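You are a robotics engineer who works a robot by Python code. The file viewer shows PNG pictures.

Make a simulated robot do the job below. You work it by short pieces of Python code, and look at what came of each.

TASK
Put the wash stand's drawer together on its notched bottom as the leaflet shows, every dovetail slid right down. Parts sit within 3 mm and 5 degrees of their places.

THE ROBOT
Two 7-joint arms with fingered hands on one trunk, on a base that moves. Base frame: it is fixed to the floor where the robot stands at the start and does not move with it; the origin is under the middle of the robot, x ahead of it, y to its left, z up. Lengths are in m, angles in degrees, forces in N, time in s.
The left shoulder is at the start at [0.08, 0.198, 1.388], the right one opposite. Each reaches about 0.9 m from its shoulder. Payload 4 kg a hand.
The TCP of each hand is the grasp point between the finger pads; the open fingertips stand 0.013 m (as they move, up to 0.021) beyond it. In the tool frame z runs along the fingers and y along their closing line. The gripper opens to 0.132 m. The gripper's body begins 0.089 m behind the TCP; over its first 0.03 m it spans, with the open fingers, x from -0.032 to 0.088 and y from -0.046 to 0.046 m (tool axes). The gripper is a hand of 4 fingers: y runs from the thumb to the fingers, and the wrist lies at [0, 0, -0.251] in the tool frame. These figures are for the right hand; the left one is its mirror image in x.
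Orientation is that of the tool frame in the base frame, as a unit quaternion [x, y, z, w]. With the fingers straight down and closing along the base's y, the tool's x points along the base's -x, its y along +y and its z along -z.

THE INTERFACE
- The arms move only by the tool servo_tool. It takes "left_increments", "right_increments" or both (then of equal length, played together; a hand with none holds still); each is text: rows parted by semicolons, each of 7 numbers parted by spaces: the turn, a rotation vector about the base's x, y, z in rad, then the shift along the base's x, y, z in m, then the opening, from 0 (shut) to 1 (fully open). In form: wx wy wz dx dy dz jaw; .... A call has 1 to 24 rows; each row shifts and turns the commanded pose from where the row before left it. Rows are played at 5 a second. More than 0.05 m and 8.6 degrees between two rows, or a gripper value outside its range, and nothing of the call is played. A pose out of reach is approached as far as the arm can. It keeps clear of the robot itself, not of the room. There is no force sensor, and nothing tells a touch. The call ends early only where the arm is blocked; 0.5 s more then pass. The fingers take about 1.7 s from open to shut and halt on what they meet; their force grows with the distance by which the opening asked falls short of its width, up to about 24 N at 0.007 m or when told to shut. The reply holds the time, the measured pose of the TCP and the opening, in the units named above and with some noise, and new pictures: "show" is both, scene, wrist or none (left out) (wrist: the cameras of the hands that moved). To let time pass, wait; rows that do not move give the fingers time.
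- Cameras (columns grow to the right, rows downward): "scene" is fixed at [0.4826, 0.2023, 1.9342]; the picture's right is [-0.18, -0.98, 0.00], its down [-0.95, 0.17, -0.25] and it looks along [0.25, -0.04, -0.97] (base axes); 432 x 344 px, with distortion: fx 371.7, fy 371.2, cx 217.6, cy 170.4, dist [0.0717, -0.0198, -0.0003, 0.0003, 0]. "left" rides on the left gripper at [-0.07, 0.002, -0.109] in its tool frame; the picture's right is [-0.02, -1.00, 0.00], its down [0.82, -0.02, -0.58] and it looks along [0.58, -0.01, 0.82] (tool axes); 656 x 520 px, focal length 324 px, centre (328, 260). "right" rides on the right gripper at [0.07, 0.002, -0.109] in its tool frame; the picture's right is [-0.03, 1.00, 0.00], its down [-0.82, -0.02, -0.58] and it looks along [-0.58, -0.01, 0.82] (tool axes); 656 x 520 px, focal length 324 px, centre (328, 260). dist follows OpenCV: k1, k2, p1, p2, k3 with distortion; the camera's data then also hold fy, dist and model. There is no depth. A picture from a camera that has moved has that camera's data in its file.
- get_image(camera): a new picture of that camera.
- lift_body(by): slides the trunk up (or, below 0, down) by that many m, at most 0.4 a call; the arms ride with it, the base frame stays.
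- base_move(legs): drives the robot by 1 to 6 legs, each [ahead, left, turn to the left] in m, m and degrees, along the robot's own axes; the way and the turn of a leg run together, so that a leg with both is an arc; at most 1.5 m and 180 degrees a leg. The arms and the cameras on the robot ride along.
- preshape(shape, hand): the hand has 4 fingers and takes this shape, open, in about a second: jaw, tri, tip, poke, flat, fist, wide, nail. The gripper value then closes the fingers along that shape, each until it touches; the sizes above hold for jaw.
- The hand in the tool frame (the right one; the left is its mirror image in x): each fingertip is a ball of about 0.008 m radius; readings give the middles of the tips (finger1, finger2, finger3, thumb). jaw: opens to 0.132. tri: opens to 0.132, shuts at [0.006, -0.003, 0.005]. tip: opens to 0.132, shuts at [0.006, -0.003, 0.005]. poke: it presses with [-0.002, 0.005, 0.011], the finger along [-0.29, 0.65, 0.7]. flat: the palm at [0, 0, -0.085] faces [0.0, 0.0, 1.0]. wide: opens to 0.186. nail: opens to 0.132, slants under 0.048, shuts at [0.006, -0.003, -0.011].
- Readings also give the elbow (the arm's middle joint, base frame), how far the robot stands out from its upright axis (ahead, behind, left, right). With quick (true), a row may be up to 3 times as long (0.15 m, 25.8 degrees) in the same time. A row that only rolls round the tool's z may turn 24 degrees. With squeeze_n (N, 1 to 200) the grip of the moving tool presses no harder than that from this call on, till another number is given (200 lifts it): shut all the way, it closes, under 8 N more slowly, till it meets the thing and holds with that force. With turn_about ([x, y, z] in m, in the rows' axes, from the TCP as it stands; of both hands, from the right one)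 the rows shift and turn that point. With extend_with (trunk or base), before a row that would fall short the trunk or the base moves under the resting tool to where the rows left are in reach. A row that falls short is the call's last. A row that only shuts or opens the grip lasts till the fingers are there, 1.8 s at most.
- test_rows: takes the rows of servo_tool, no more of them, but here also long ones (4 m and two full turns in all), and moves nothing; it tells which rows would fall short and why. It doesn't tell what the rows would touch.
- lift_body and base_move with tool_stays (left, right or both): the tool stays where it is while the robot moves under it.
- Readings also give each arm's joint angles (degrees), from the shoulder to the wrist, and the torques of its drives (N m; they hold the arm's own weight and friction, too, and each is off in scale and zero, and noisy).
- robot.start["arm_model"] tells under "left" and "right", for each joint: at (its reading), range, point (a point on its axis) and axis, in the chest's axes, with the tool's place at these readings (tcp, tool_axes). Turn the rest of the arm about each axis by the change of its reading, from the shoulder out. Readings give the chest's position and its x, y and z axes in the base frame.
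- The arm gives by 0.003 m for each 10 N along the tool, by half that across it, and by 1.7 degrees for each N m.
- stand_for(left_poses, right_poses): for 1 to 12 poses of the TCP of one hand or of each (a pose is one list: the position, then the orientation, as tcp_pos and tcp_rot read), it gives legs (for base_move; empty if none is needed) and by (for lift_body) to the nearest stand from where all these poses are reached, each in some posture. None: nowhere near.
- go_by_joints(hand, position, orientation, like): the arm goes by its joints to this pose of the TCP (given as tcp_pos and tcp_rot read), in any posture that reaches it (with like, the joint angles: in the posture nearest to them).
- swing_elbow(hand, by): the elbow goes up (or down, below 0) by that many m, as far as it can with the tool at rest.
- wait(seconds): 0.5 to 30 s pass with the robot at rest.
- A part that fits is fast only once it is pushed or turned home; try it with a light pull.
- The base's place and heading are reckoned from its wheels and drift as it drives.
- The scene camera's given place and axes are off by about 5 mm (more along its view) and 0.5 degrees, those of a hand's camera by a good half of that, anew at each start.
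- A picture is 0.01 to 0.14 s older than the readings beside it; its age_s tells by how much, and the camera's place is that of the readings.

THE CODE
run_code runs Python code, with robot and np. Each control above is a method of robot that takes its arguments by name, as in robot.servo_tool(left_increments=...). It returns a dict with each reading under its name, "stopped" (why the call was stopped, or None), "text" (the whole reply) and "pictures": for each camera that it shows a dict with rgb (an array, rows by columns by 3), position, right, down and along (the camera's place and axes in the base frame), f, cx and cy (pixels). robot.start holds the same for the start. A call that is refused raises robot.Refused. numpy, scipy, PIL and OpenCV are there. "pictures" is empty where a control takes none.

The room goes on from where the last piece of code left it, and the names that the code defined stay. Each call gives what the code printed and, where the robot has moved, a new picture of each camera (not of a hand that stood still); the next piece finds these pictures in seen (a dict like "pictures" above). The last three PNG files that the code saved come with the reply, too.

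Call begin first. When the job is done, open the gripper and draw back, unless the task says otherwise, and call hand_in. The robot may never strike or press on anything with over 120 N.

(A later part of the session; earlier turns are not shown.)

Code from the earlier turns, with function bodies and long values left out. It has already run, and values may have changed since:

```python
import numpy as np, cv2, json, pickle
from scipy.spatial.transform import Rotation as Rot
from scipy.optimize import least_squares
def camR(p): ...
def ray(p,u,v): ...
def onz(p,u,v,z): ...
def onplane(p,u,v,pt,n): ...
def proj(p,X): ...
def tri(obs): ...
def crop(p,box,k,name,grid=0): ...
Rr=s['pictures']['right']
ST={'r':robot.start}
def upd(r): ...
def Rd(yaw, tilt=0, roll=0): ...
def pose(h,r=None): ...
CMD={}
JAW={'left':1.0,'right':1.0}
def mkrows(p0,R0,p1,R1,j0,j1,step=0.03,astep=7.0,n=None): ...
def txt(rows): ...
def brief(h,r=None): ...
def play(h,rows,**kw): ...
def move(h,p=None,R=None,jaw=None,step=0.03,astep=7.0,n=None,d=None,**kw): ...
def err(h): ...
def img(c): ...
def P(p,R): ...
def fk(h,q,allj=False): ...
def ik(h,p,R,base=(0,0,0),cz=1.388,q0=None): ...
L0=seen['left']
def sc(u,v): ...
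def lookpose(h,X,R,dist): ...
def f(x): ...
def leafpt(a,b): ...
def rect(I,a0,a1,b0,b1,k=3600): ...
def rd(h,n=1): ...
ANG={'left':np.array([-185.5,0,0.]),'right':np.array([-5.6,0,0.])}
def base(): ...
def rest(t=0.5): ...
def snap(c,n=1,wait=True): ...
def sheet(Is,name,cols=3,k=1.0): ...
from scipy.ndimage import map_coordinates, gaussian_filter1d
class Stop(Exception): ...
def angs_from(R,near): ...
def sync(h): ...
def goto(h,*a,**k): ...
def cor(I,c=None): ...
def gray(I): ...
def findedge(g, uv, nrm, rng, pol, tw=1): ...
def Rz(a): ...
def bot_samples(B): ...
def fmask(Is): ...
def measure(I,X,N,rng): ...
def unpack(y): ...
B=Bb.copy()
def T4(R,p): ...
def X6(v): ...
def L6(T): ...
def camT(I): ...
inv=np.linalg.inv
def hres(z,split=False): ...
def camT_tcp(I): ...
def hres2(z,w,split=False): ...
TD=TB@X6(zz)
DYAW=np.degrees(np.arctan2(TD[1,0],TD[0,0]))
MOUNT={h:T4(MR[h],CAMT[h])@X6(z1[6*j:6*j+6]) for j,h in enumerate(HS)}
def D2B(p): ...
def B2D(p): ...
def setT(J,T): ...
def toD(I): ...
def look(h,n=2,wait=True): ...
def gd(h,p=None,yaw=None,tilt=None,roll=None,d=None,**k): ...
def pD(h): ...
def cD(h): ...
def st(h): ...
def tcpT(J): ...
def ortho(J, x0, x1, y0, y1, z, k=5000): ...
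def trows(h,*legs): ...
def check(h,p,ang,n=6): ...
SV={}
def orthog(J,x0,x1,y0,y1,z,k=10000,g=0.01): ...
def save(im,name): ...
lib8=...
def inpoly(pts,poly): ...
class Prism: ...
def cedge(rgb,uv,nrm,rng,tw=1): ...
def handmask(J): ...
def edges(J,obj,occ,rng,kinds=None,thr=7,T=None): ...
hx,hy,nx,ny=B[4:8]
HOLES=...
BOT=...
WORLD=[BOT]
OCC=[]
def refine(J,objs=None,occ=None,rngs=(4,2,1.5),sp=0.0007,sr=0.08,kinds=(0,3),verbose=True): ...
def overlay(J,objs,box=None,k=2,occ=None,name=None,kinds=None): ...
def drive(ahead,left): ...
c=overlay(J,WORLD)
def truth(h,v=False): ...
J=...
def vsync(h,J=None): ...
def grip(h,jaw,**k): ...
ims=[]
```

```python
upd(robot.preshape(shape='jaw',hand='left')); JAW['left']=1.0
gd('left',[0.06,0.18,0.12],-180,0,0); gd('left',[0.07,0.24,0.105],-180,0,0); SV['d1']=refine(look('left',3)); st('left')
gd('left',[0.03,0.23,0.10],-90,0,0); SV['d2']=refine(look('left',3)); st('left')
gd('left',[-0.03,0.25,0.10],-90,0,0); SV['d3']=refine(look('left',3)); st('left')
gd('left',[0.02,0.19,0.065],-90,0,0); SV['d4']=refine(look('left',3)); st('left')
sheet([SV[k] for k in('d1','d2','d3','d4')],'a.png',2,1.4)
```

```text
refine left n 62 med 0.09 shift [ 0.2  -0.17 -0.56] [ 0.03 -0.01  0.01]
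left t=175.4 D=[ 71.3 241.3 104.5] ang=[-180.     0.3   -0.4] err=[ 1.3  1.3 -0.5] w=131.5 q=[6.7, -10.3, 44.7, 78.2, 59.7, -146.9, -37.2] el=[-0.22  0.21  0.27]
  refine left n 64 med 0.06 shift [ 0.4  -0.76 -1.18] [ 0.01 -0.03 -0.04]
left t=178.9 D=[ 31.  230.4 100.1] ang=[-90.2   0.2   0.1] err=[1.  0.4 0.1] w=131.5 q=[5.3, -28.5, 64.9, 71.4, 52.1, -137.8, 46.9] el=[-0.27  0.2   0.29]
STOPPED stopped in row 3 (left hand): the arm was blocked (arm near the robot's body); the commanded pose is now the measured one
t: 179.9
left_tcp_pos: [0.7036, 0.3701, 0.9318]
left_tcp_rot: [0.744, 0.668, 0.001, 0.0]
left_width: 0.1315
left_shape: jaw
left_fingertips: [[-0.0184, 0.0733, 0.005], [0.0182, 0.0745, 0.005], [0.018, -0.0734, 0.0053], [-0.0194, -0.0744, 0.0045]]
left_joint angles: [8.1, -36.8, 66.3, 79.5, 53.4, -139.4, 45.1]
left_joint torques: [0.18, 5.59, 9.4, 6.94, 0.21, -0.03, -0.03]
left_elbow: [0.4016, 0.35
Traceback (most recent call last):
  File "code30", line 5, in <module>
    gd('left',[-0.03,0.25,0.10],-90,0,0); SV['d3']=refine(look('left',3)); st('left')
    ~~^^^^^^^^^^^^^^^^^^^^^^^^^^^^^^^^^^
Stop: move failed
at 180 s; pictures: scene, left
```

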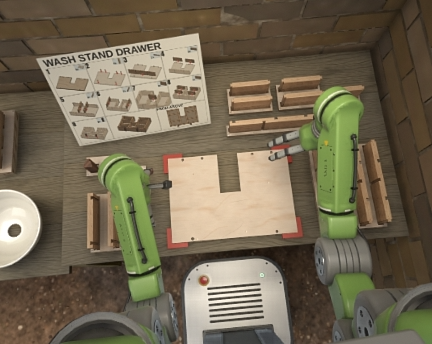

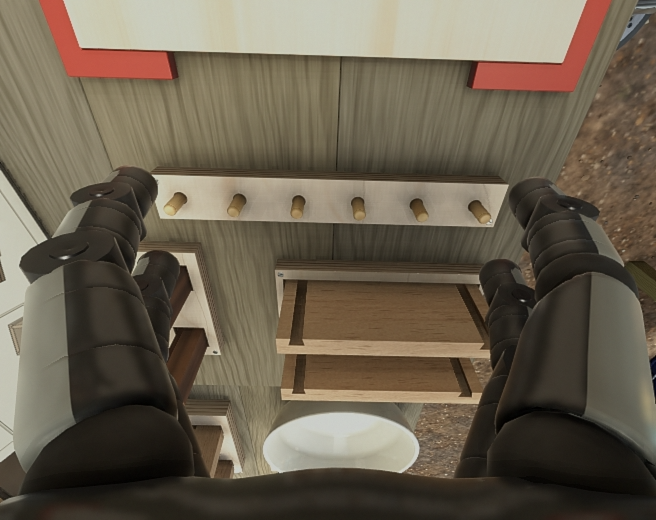

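```python
def tfine(h,*legs,step=0.03,astep=7):
    p0,R0=CMD[h]; a0=ANG[h].copy(); rows=[]
    for p,y,t,ro in legs:
        p1=D2B(p); a1=np.array([y+DYAW,t,ro]); n=max(1,int(np.ceil(np.abs(a1-a0).max()/astep)),int(np.ceil(np.linalg.norm(p1-p0)/step))); Rp=Rd(*a0)
        for s in np.linspace(0,1,n+1)[1:]:
            Rn=Rd(*(a0+(a1-a0)*s)); rows.append(list((Rn*Rp.inv()).as_rotvec())+list((p1-p0)/n)+[JAW[h]]); Rp=Rn
        p0,a0=p1,a1
    return len(rows),robot.test_rows(**{h+'_increments':txt(rows[:24])})['text'].split('\n')[0][:230]
st('left')
for tgt in [(-0.03,0.25,0.10),(-0.11,0.25,0.1),(-0.11,0.25,0.03),(-0.11,0.20,0.1),(-0.11,0.15,0.1),(-0.11,0.3,0.1),(0.0,0.35,0.1),(-0.05,0.40,0.1),(0,0.25,0.02)]:
    for stp in (0.01,0.03,0.3): print(tgt,stp,tfine('left',(tgt,-90,0,0),step=stp))
```

```text
left t=179.9 D=[ -6.9 241.8 101. ] ang=[-90.4   0.1  -0.1] err=[0. 0. 0.] w=131.5 q=[8.1, -36.8, 66.3, 79.5, 53.4, -139.4, 45.1] el=[-0.31  0.2   0.29]
(-0.03, 0.25, 0.1) 0.01 (3, 'every row is in reach')
(-0.03, 0.25, 0.1) 0.03 (1, 'every row is in reach')
(-0.03, 0.25, 0.1) 0.3 (1, 'every row is in reach')
(-0.11, 0.25, 0.1) 0.01 (11, 'every row is in reach')
(-0.11, 0.25, 0.1) 0.03 (4, 'every row is in reach')
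(-0.11, 0.25, 0.1) 0.3 (1, 'every row is in reach')
(-0.11, 0.25, 0.03) 0.01 (13, 'every row is in reach')
(-0.11, 0.25, 0.03) 0.03 (5, 'every row is in reach')
(-0.11, 0.25, 0.03) 0.3 (1, 'every row is in reach')
(-0.11, 0.2, 0.1) 0.01 (12, 'every row is in reach')
(-0.11, 0.2, 0.1) 0.03 (4, 'every row is in reach')
(-0.11, 0.2, 0.1) 0.3 (1, 'every row is in reach')
(-0.11, 0.15, 0.1) 0.01 (14, 'every row is in reach')
(-0.11, 0.15, 0.1) 0.03 (5, 'every row is in reach')
(-0.11, 0.15, 0.1) 0.3 (1, 'every row is in reach')
(-0.11, 0.3, 0.1) 0.01 (12, 'every row is in reach')
(-0.11, 0.3, 0.1) 0.03 (4, 'every row is in reach')
(-0.11, 0.3, 0.1) 0.3 (1, 'every row is in reach')
(0.0, 0.35, 0.1) 0.01 (11, 'every row is in reach')
(0.0, 0.35, 0.1) 0.03 (4, 'every row is in reach')
(0.0, 0.35, 0.1) 0.3 (1, 'every row is in reach')
(-0.05, 0.4, 0.1) 0.01 (17, 'every row is in reach')
(-0.05, 0.4, 0.1) 0.03 (6, 'every row is in reach')
(-0.05, 0.4, 0.1) 0.3 (1, 'every row is in reach')
(0, 0.25, 0.02) 0.01 (9, 'every row is in reach')
(0, 0.25, 0.02) 0.03 (3, 'every row is in reach')
(0, 0.25, 0.02) 0.3 (1, 'every row is in reach')
at 180 s; pictures: scene
```

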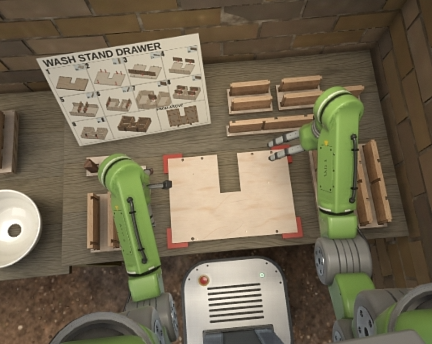

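```python
SV['d3']=refine(look('left',3))
for x in (-0.02,-0.04,-0.06,-0.08):
    gd('left',[x,0.245,0.10],-90,0,0,step=0.007); st('left'); print(ST['r']['chest position'],ST['r']['left_joint torques'])
SV['d4']=refine(look('left',3))
```

```text
refine left n 60 med 0.09 shift [ 0.92 -1.02 -0.47] [-0.01 -0.03 -0.06]
left t=181.8 D=[-19.7 244.7  99.5] ang=[-89.7   0.3  -0.2] err=[ 0.3 -0.3 -0.5] w=131.5 q=[8.8, -39.5, 66.2, 82.0, 52.9, -138.8, 44.5] el=[-0.32  0.19  0.29]
[0.2892, 0.1698, 1.382] [-0.32, 5.7, 9.23, 6.21, 0.03, 0.08, 0.04]
STOPPED stopped in row 2 (left hand): the arm was blocked (arm near the robot's body); the commanded pose is now the measured one
t: 183.0
left_tcp_pos: [0.6885, 0.375, 0.9307]
left_tcp_rot: [0.74, 0.672, 0.003, 0.0]
left_width: 0.1315
left_shape: jaw
left_fingertips: [[-0.0184, 0.0733, 0.005], [0.0182, 0.0745, 0.005], [0.018, -0.0734, 0.0053], [-0.0194, -0.0744, 0.0045]]
left_joint angles: [9.0, -39.0, 65.1, 84.5, 55.8, -142.7, 47.2]
left_joint torques: [-0.31, 5.0, 8.95, 6.69, 0.12, 0.06, 0.01]
left_elbow: [0.3889, 0.3582,
Traceback (most recent call last):
  File "code32", line 4, in <module>
    gd('left',[x,0.245,0.10],-90,0,0,step=0.007); st('left'); print(ST['r']['chest position'],ST['r']['left_joint torques'])
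    ~~^^^^^^^^^^^^^^^^^^^^^^^^^^^^^^^^^^^^^^^^^^
Stop: move failed
at 183 s; pictures: scene, left
```

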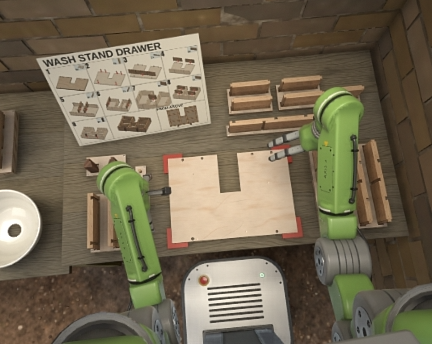

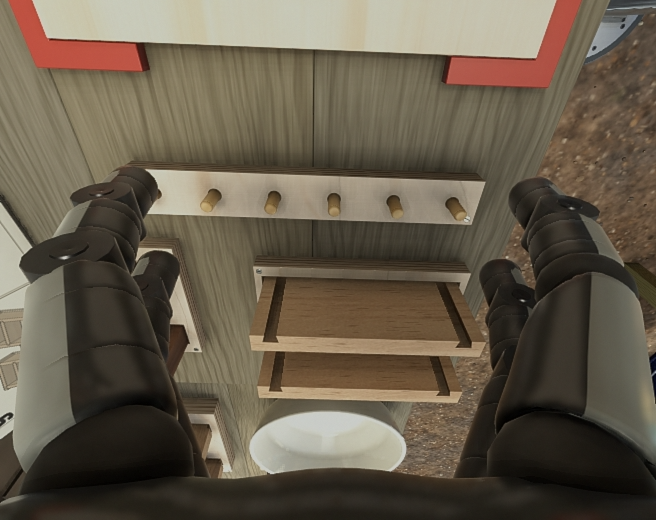

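```python
for a in [(245,232),(246,245),(215,247),(210,238)]: print('left leg',B2D(onz(L0,*a,0.0)))
for a in [(268,108),(255,105),(520,132),(535,126),(558,128),(550,138)]: print('right pic leg',B2D(onz(Rr,*a,0.0)))
crop(SV['d3'],(140,150,330,240),9,'a.png',10); crop(SV['d1'],(230,0,450,240),5,'b.png',20); crop(SV['d2'],(140,150,420,240),6,'c.png',10)
```

```text
left leg [-0.0821  0.4367 -0.8308]
left leg [-0.1292  0.4264 -0.8308]
left leg [-0.1502  0.537  -0.8308]
left leg [-0.1197  0.5599 -0.8308]
right pic leg [-0.1313 -0.4363 -0.8308]
right pic leg [-0.1371 -0.4786 -0.8308]
right pic leg [-0.1208  0.4238 -0.8308]
right pic leg [-0.1436  0.4665 -0.8308]
right pic leg [-0.1433  0.5476 -0.8308]
right pic leg [-0.1094  0.536  -0.8308]
at 183 s; pictures: a.png, b.png, c.png
```

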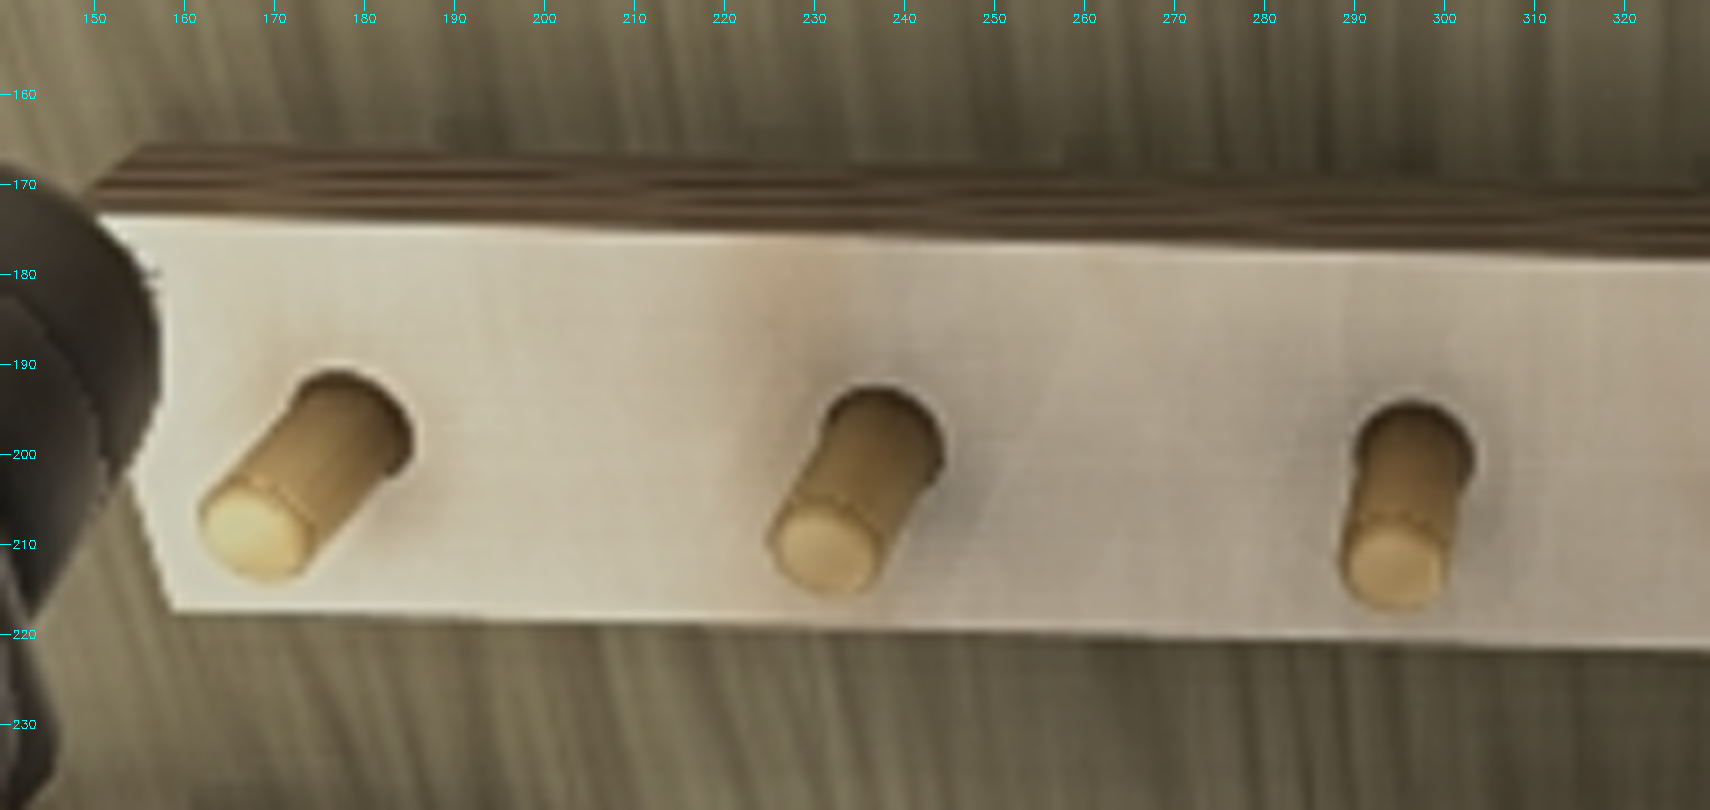

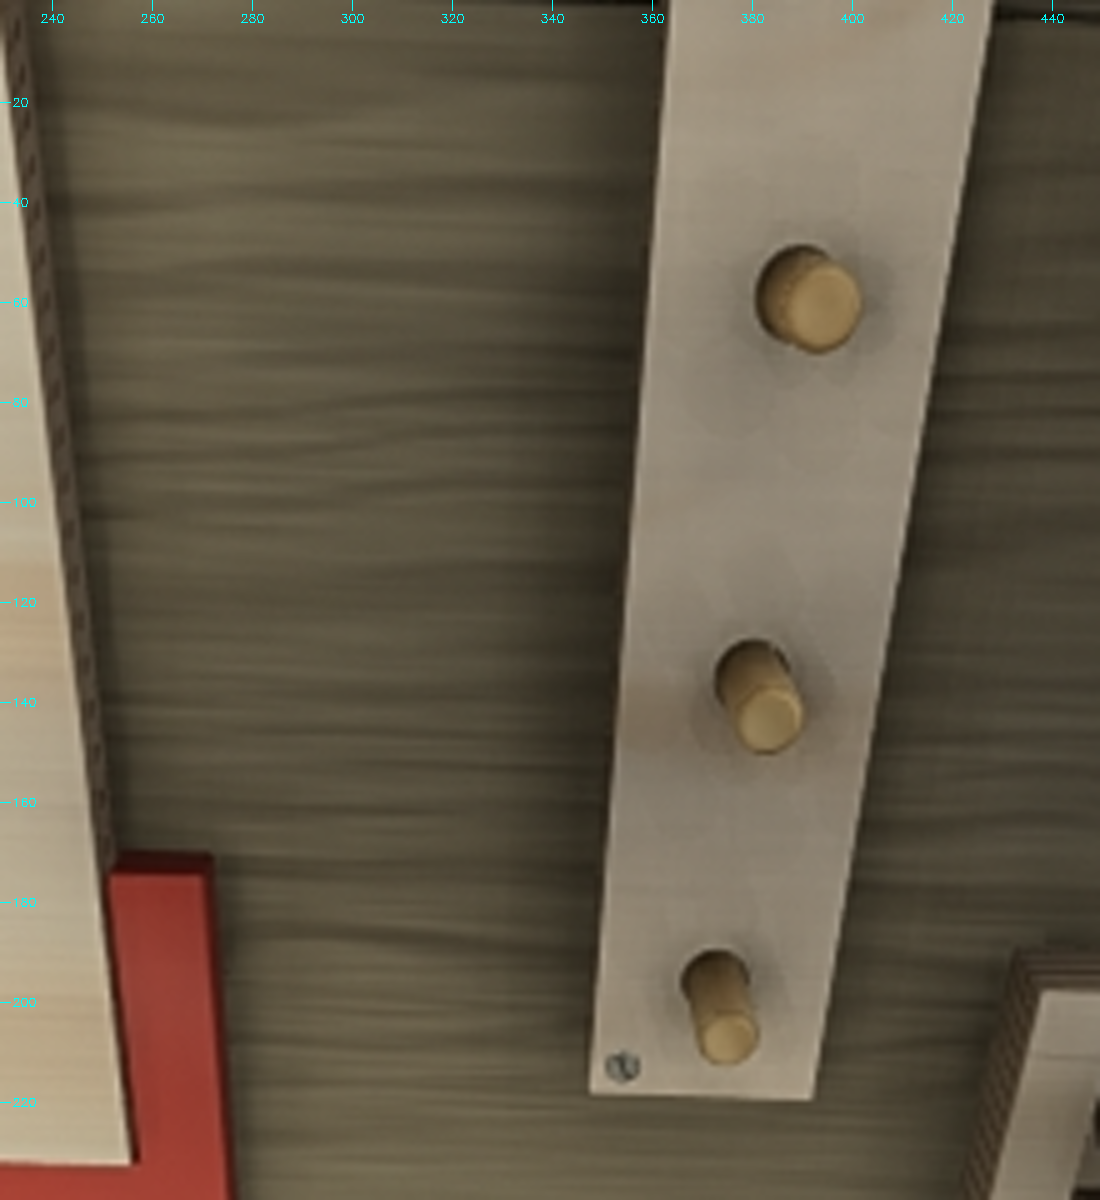

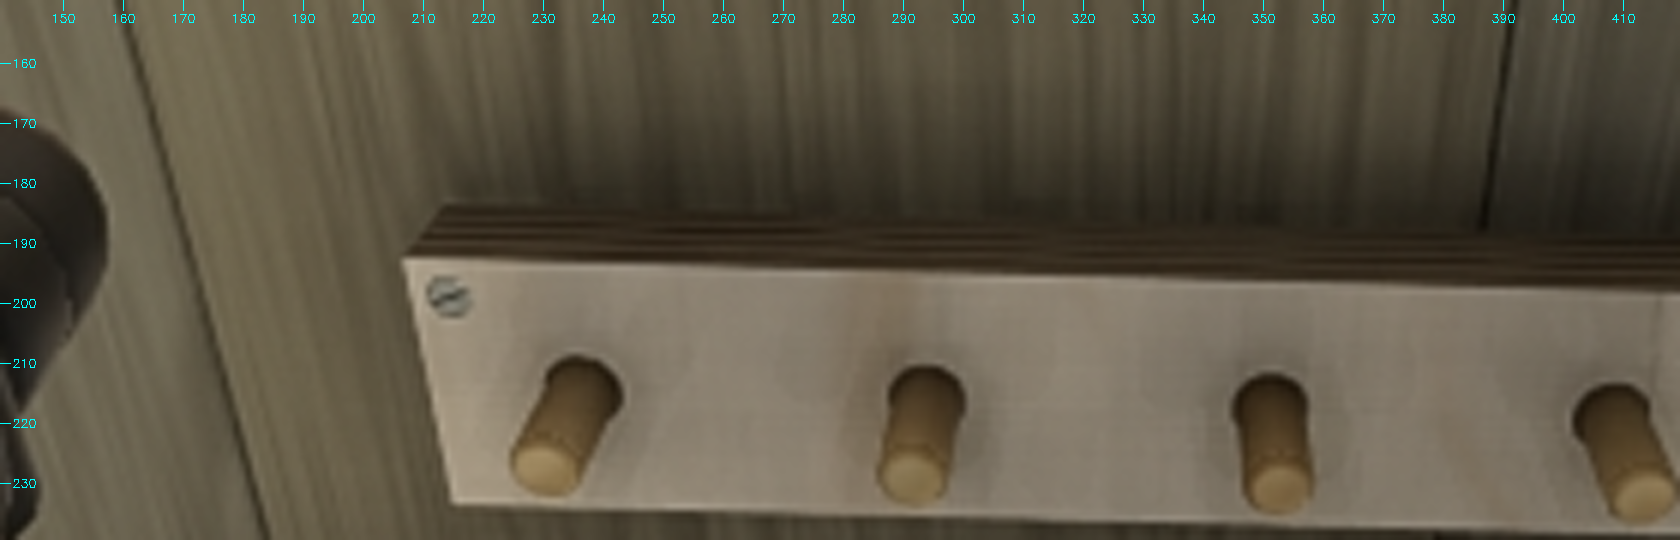

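```python
a=lambda u,v:(SV['d3'],140+u/9-.5,150+v/9-.5); b=lambda u,v:(SV['d1'],230+u/5-.5,v/5-.5); c=lambda u,v:(SV['d2'],140+u/6-.5,150+v/6-.5)
print('top5',tri([a(254,534),b(729,1041),c(546,469)]))
print('top4',tri([a(824,552),b(770,721),c(911,479)]))
print('top3',tri([a(1394,567),b(822,306),c(1279,489)]))
print('strip',tri([a(172,612),b(812,1100),c(452,503)]),tri([b(590,1092),c(402,258)]))
print('hole5',tri([a(352,430),b(716,983),c(583,390)]))
print('strip low',onz(*c(441,205),-0.012))
J=SV['d3']
for u,v in[(508,184),(493,227)]: print(onz(J,u,v,0.002))
for u,v in[(175,209),(232,211),(295,213),(359,214),(422,217),(485,218)]: print(onz(J,u,v,0.018))
for u,v in[(274,345),(274,354),(489,349),(488,358)]: print(onz(J,u,v,0.064))
```

```text
top5 (array([0.095 , 0.2699, 0.0223]), [0.0002, 0.0002, 0.0002])
top4 (array([0.0551, 0.27  , 0.0222]), [0.0001, 0.0, 0.0001])
top3 (array([0.0149, 0.2698, 0.0225]), [0.0001, 0.0001, 0.0002])
strip (array([0.1132, 0.2862, 0.0037]), [0.0001, 0.0001, 0.0001]) (array([0.1131, 0.2541, 0.0037]), [0.0, 0.0])
hole5 (array([0.0953, 0.2703, 0.0037]), [0.0001, 0.0003, 0.0002])
strip low [ 0.1134  0.2544 -0.012 ]
[-0.1253  0.255   0.002 ]
[-0.1259  0.2877  0.002 ]
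[0.0925 0.2719 0.018 ]
[0.0558 0.2722 0.018 ]
[0.015  0.2724 0.018 ]
[-0.0266  0.2719  0.018 ]
[-0.0678  0.2728  0.018 ]
[-0.1091  0.2723  0.018 ]
[0.0273 0.3472 0.064 ]
[0.028  0.3566 0.064 ]
[-0.1167  0.3463  0.064 ]
[-0.119   0.3557  0.064 ]
at 183 s; pictures: none, as the robot has not moved
```

```python
lib9=r'''
def rectp(x0,x1,y0,y1): return [(x0,y0),(x1,y0),(x1,y1),(x0,y1)]
STRIP=Prism(rectp(-0.1232,0.1132,0.2541,0.2862),-0.012,0.0037,vert=False,name='strip')
WORLD.append(STRIP)
def inc(h,dp=(0,0,0),dw=(0,0,0),n=1,step=None,**k):
    dp=TD[:3,:3]@np.array(dp,float); dw=TD[:3,:3]@np.array(dw,float)
    n=max(n,int(np.ceil(np.linalg.norm(dp)/(step or 0.03))),int(np.ceil(np.linalg.norm(dw)/0.12)))
    r,ok=play(h,[list(dw/n)+list(dp/n)+[JAW[h]]]*n,**k)
    if not ok: raise Stop('inc stopped')
    R=Rot.from_rotvec(dw)*CMD[h][1]; CMD[h]=(CMD[h][0]+dp,R); ANG[h]=angs_from(R,ANG[h])
def setcmd(h,T):
    R=Rot.from_matrix(TD[:3,:3]@T[:3,:3]); CMD[h]=(D2B(T[:3,3]),R); ANG[h]=angs_from(R,ANG[h])
def see(h,n=1,sp=0.0012,sr=0.08,v=False,wait=True,**k):
    J=refine(look(h,n,wait),verbose=v,sp=sp,sr=sr,**k); LAST[h]=J; return J
LAST={}
def servo(h,p,yaw,tilt=0,roll=0,tol=0.00025,atol=0.15,ztol=0.0005,it=8,off=(0,0,0),v=True):
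    Rt=Rd(yaw,tilt,roll).as_matrix(); p=np.array(p,float); off=np.array(off,float)
    for i in range(it):
        J=see(h); T=tcpT(J); e=p-(T[:3,3]+T[:3,:3]@off); w=Rot.from_matrix(Rt@T[:3,:3].T).as_rotvec()
        done=np.abs(e[:2]).max()<tol and abs(e[2])<ztol and np.degrees(np.abs(w)).max()<atol
        if v and (done or i==0 or i==it-1): print('  servo',i,np.round(e*1000,2),np.round(np.degrees(w),2),J.get('fit'))
        if done or i==it-1: break
        if np.linalg.norm(e)>0.012: raise Stop('servo error too large')
        w=np.where(np.degrees(np.abs(w))>atol*0.6,w,0); e=np.where(np.abs(e)>np.array([tol,tol,ztol])*0.5,e,0)
        inc(h,e-np.cross(w,T[:3,:3]@off),w)
    setcmd(h,T); return J
'''
exec(lib9)
gd('left',[0.05,0.22,0.13],-135,0,0); gd('left',[0.08,0.17,0.13],-180,0,0)
drive(0,0.10); st('left'); st('right')
PIN={'left':np.array([-0.0187,0,0.005]),'right':np.array([0.018,0,0.005])}
gd('left',[0.095+0.0187,0.27,0.11],-180,0,0); grip('left',0.2)
J=see('left',v=True,sp=0.003,sr=0.3,rngs=(8,4,2,1.5)); vsync('left',J)
gd('left',[0.095+0.0187,0.27,0.042],-180,0,0,step=0.015)
J=servo('left',[0.095,0.27,0.037],-180,off=PIN['left']); st('left'); print(ST['r']['left_fingertips'])
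overlay(J,WORLD,name='a.png')
```

```text
base at [-0.4014  0.1043] [0.2973, 0.273, -5.7] None
left t=188.7 D=[ 77.3 274.1 127.8] ang=[-180.    -0.2   -0.2] err=[0. 0. 0.] w=131.5 q=[-4.0, -13.0, 56.8, 70.2, 63.2, -151.5, -22.8] el=[-0.22  0.29  0.29]
right t=188.7 D=[  69.9 -106.6  165.3] ang=[ 0.  -0.   0.1] err=[0. 0. 0.] w=185.3 q=[2.0, -18.6, 69.1, 66.3, 110.2, 159.1, 18.4] el=[-0.22 -0.1   0.31]
  refine left n 115 med 0.08 shift [ 0.81 -1.31  0.37] [ 0.18  0.02 -0.07]
  servo 0 [ 0.56  0.67 -1.07] [-0.01  0.3  -0.1 ] (77, 0.10237937401283093)
  servo 7 [-0.21 -0.33  0.06] [ 0.03  0.03 -0.04] (75, 0.11895045722586825)
left t=202.6 D=[114.4 270.1  42.8] ang=[-179.8    0.2    0. ] err=[ 0.5 -0.2  0.9] w=25.8 q=[-3.7, -0.5, 36.4, 65.7, 44.8, -126.3, -41.6] el=[-0.2   0.29  0.27]
[[-0.0183, 0.0207, 0.0047], [0.0182, 0.0209, 0.0043], [0.019, -0.0214, 0.0046], [-0.0189, -0.0204, 0.0041]]
at 203 s; pictures: scene, right, left, a.png
```

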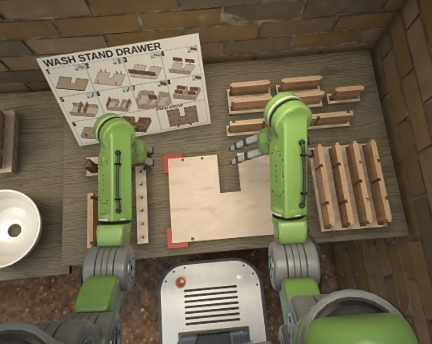

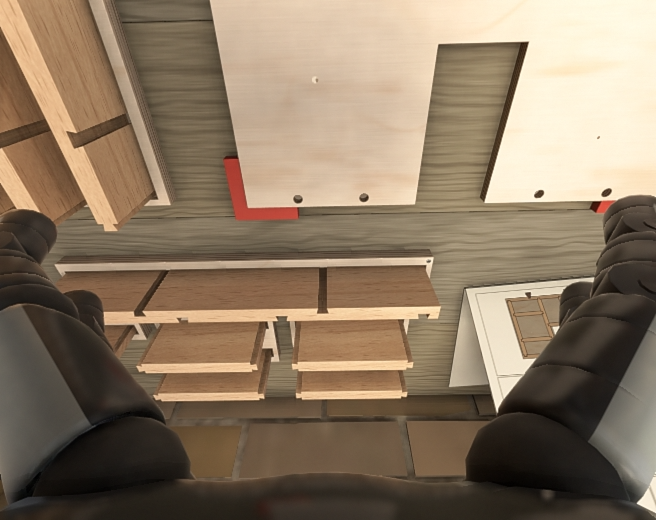

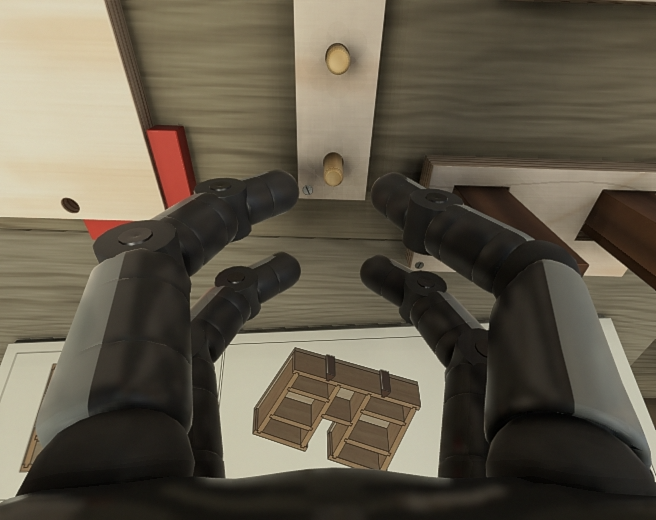

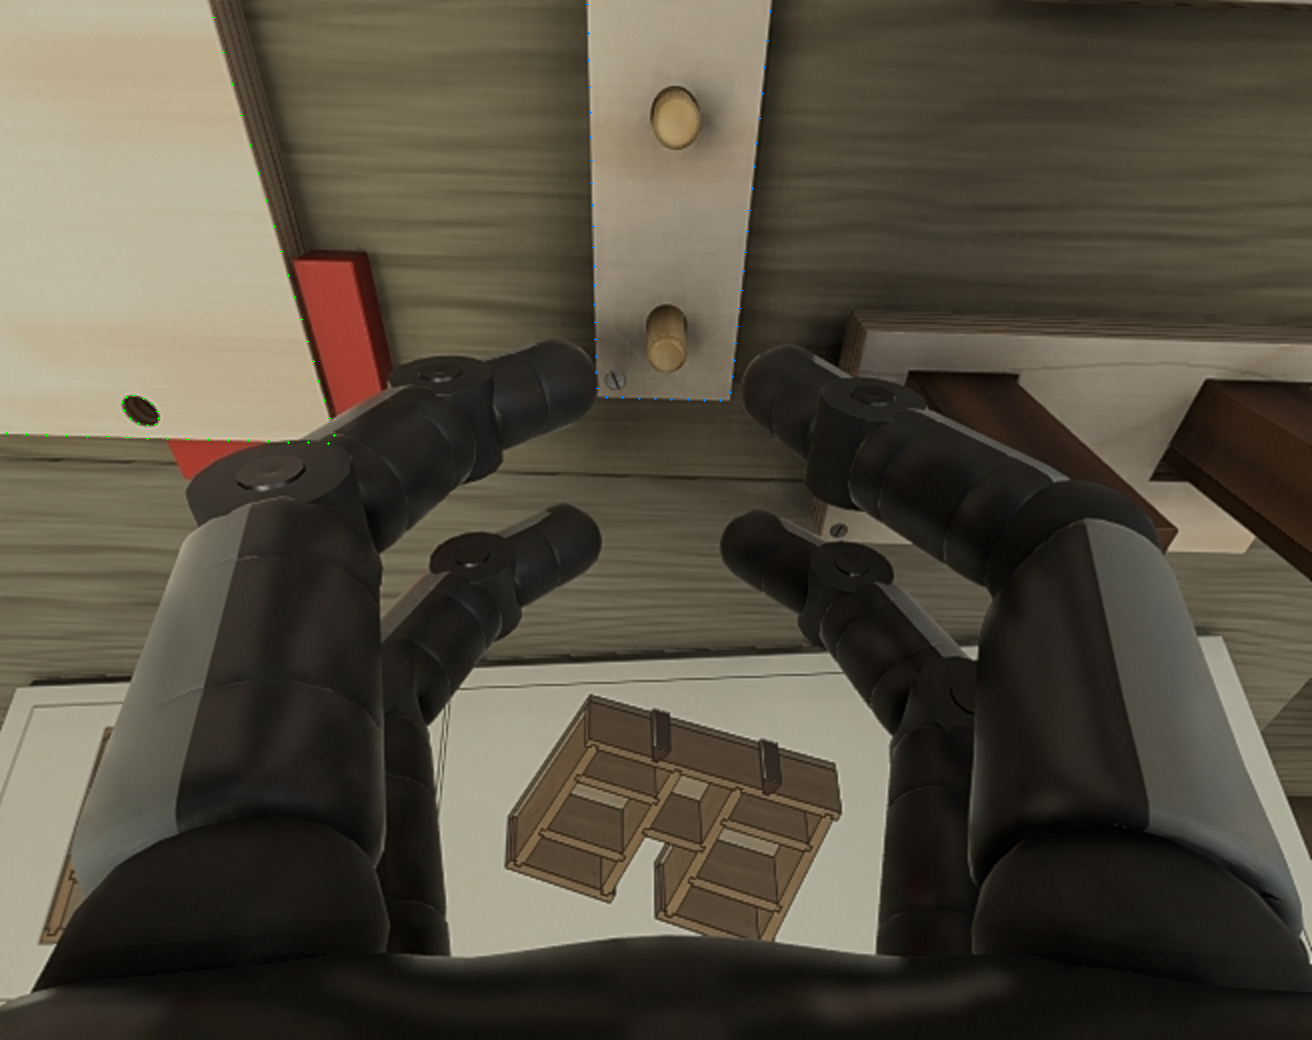

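```python
def draw_tips(J,h,c,box,k,T=None,r=0.008):
    T=tcpT(J) if T is None else T; C=np.array(J['position'])
    for t in np.array(J['read'][h+'_fingertips']):
        P0=(T@np.r_[t,1])[:3]; d=P0-C; d/=np.linalg.norm(d); e1=np.cross(d,[0,0,1.]); e1/=np.linalg.norm(e1); e2=np.cross(d,e1)
        a=np.linspace(0,2*np.pi,36)
        for u,v in proj(J,np.vstack([P0,P0+r*(np.cos(a)[:,None]*e1+np.sin(a)[:,None]*e2)])):
            cv2.circle(c,(int((u-box[0]+.5)*k),int((v-box[1]+.5)*k)),1,(0,255,0),-1)
    return c
box=(230,130,440,320); c=crop(J,box,7,None); c=(255*(c/255.)**0.6).astype(np.uint8); save(draw_tips(J,'left',c,box,7),'a.png')
```

```text
at 203 s; pictures: a.png
```

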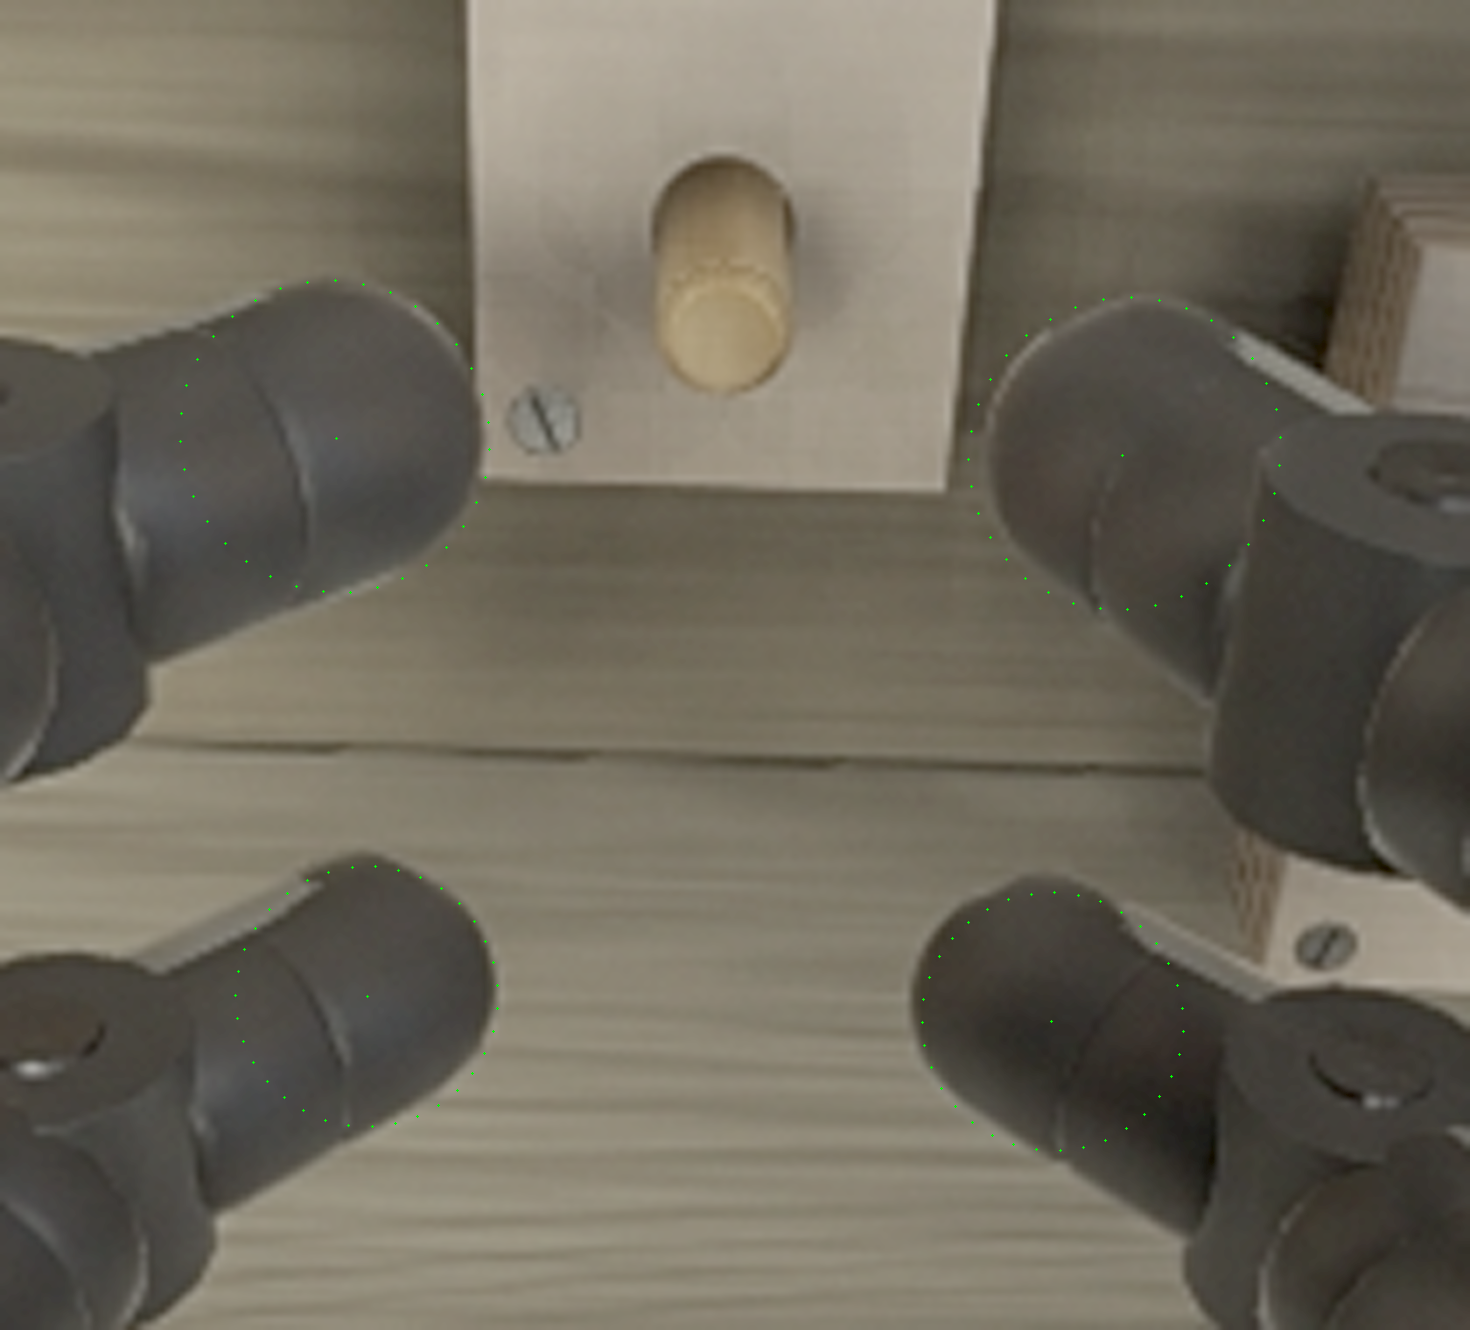

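```python
PIN['left']=np.array([-0.0187,-0.0003,0.005])
inc('left',[0,0,-0.021],step=0.006)
J=servo('left',[0.095,0.27,0.016],-180,off=PIN['left'],tol=0.0004,it=4)
r=grip('left',0.0,squeeze_n=8); r=rest(); print(r['left_width'],r['left_fingertips'])
J=see('left',2,v=True); Tg0=tcpT(J); print(Tg0[:3,3]); box=(270,120,400,250); c1=crop(J,box,7,None,10)
inc('left',[0,0,0.024],step=0.005); J=see('left',2,v=True); c2=crop(J,box,7,None,10); print(ST['r']['left_width'],ST['r']['left_fingertips'],tcpT(J)[:3,3])
save(np.hstack([c1,c2]),'a.png')
```

```text
servo 0 [-0.31 -0.57 -0.09] [-0.05  0.18 -0.09] (68, 0.1362127325648104)
  servo 3 [-0.19  0.43  0.4 ] [ 0.02 -0.01 -0.06] (68, 0.12481846779519704)
0.0012 [[-0.0182, 0.0095, 0.0049], [0.0175, 0.0048, 0.0039], [0.0179, -0.0074, 0.0041], [-0.018, -0.0095, 0.0049]]
  refine left n 64 med 0.11 shift [ 0.24 -1.1  -0.29] [ 0.01  0.01 -0.04]
[0.1138 0.2694 0.0206]
  refine left n 70 med 0.11 shift [-0.24 -1.38  0.16] [-0.03  0.   -0.01]
0.0012 [[-0.0182, 0.0095, 0.0049], [0.0175, 0.0048, 0.0039], [0.0179, -0.0074, 0.0041], [-0.018, -0.0095, 0.0049]] [0.1135 0.2701 0.044 ]
at 211 s; pictures: scene, left, a.png
```

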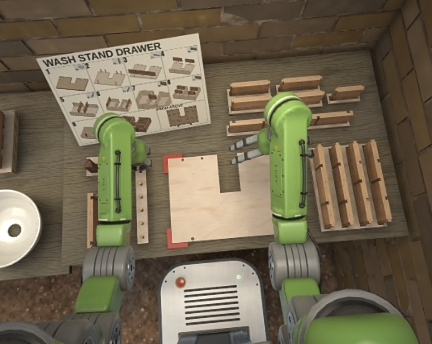

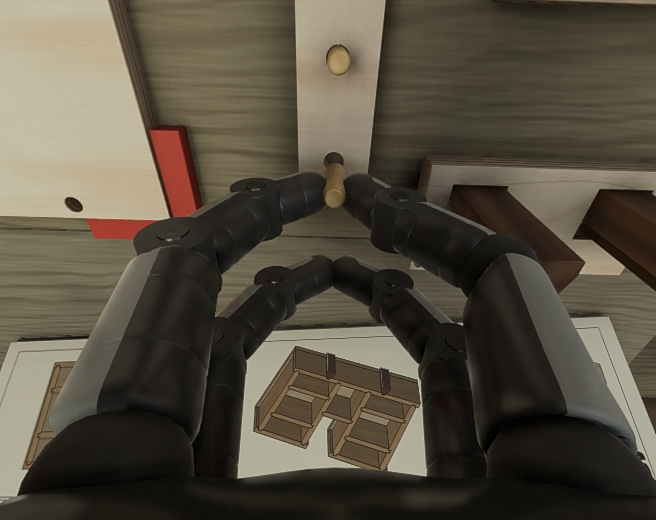

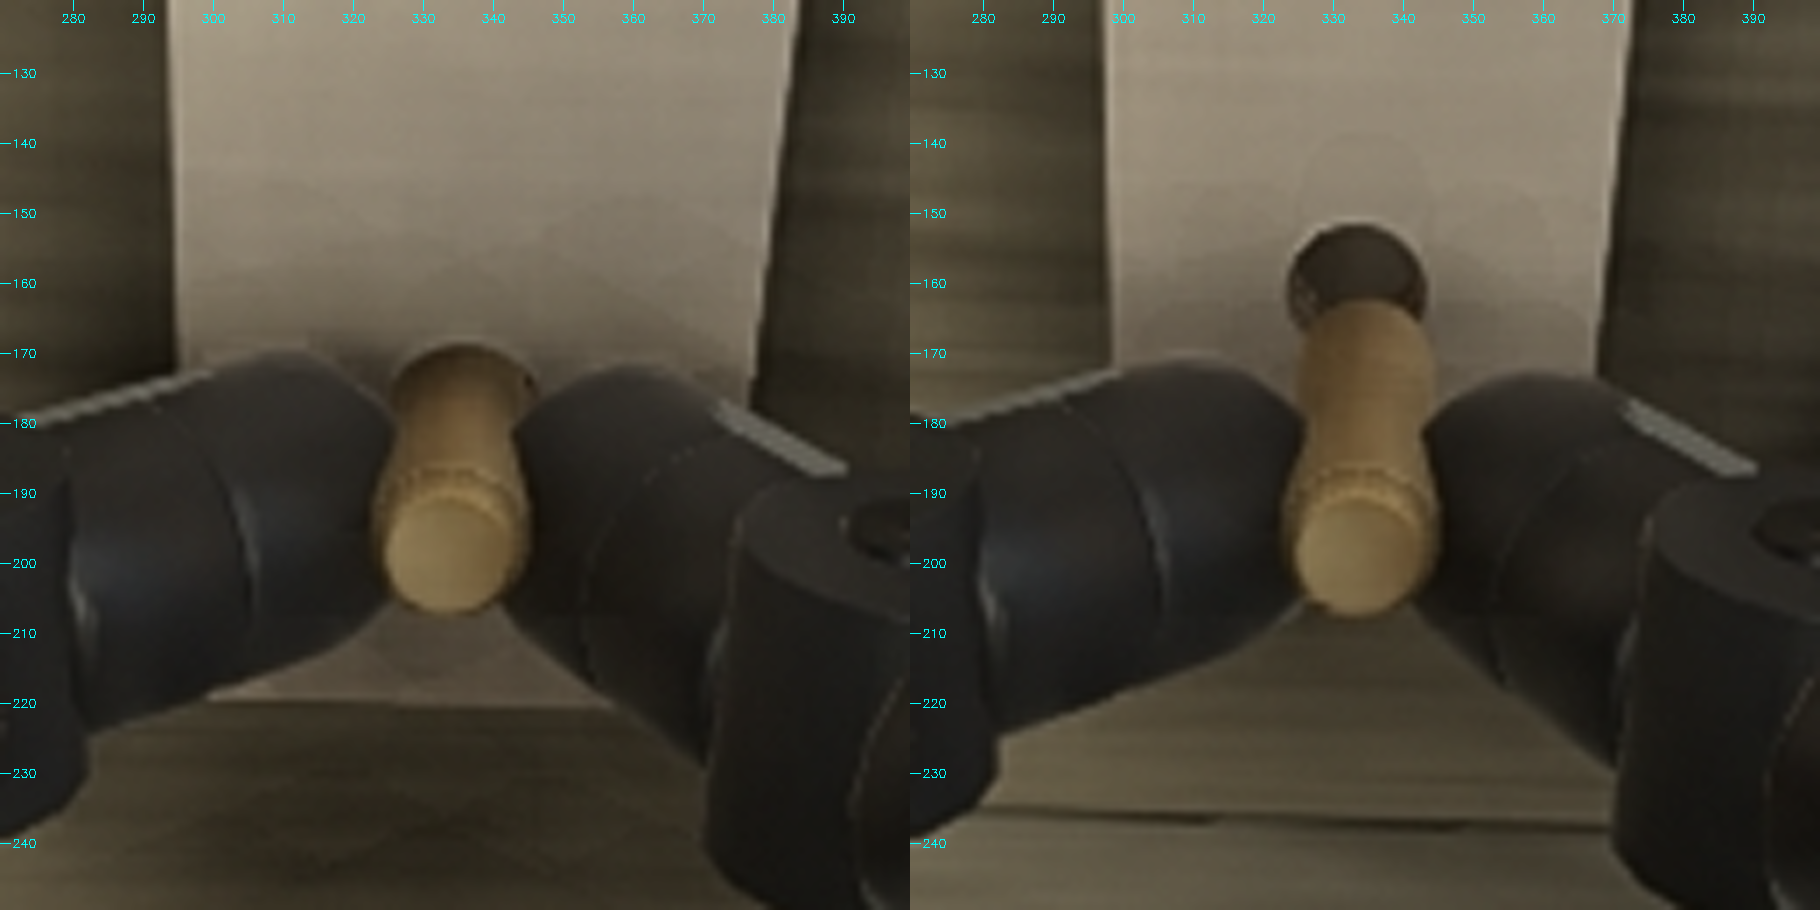

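```python
def pinch_to(h,p,yaw,**k):
    gd(h,np.array(p)-Rd(yaw).apply(PIN[h]),yaw,0,0,**k)
vsync('left',J)
inc('left',[0,0,0.02]); pinch_to('left',[*HOLES['BL2'],0.06],-180); pinch_to('left',[*HOLES['BL2'],0.034],-180,step=0.01)
upd(robot.preshape(shape='jaw',hand='right')); JAW['right']=1.0
gd('right',[0.07,-0.08,0.13],80,0,0); gd('right',[0.08,-0.02,0.06],80,-10,0); st('right')
J=see('left',2,v=True); K=see('right',3,v=True); print(tcpT(J)[:3,3])
u=proj(K,[*HOLES['BL2'],0.02])[0]
save(np.hstack([crop(J,(270,120,400,250),7,None,10),crop(K,(u[0]-45,u[1]-45,u[0]+46,u[1]+46),10,None,10)[:910]]),'a.png')
```

```text
right t=220.5 D=[ 79.8 -20.4  59.6] ang=[80.  -9.8 -0.4] err=[-0.2 -0.4 -0.4] w=132.0 q=[-4.9, -17.9, 58.4, 59.2, 148.6, 120.1, -24.5] el=[-0.23 -0.09  0.29]
  refine left n 76 med 0.10 shift [-0.47 -1.24 -0.78] [-0.03 -0.01 -0.05]
  refine right n 238 med 0.08 shift [ 0.41 -0.83  0.69] [ 0.08  0.01 -0.12]
[0.1408 0.1377 0.039 ]
at 222 s; pictures: scene, right, left, a.png
```

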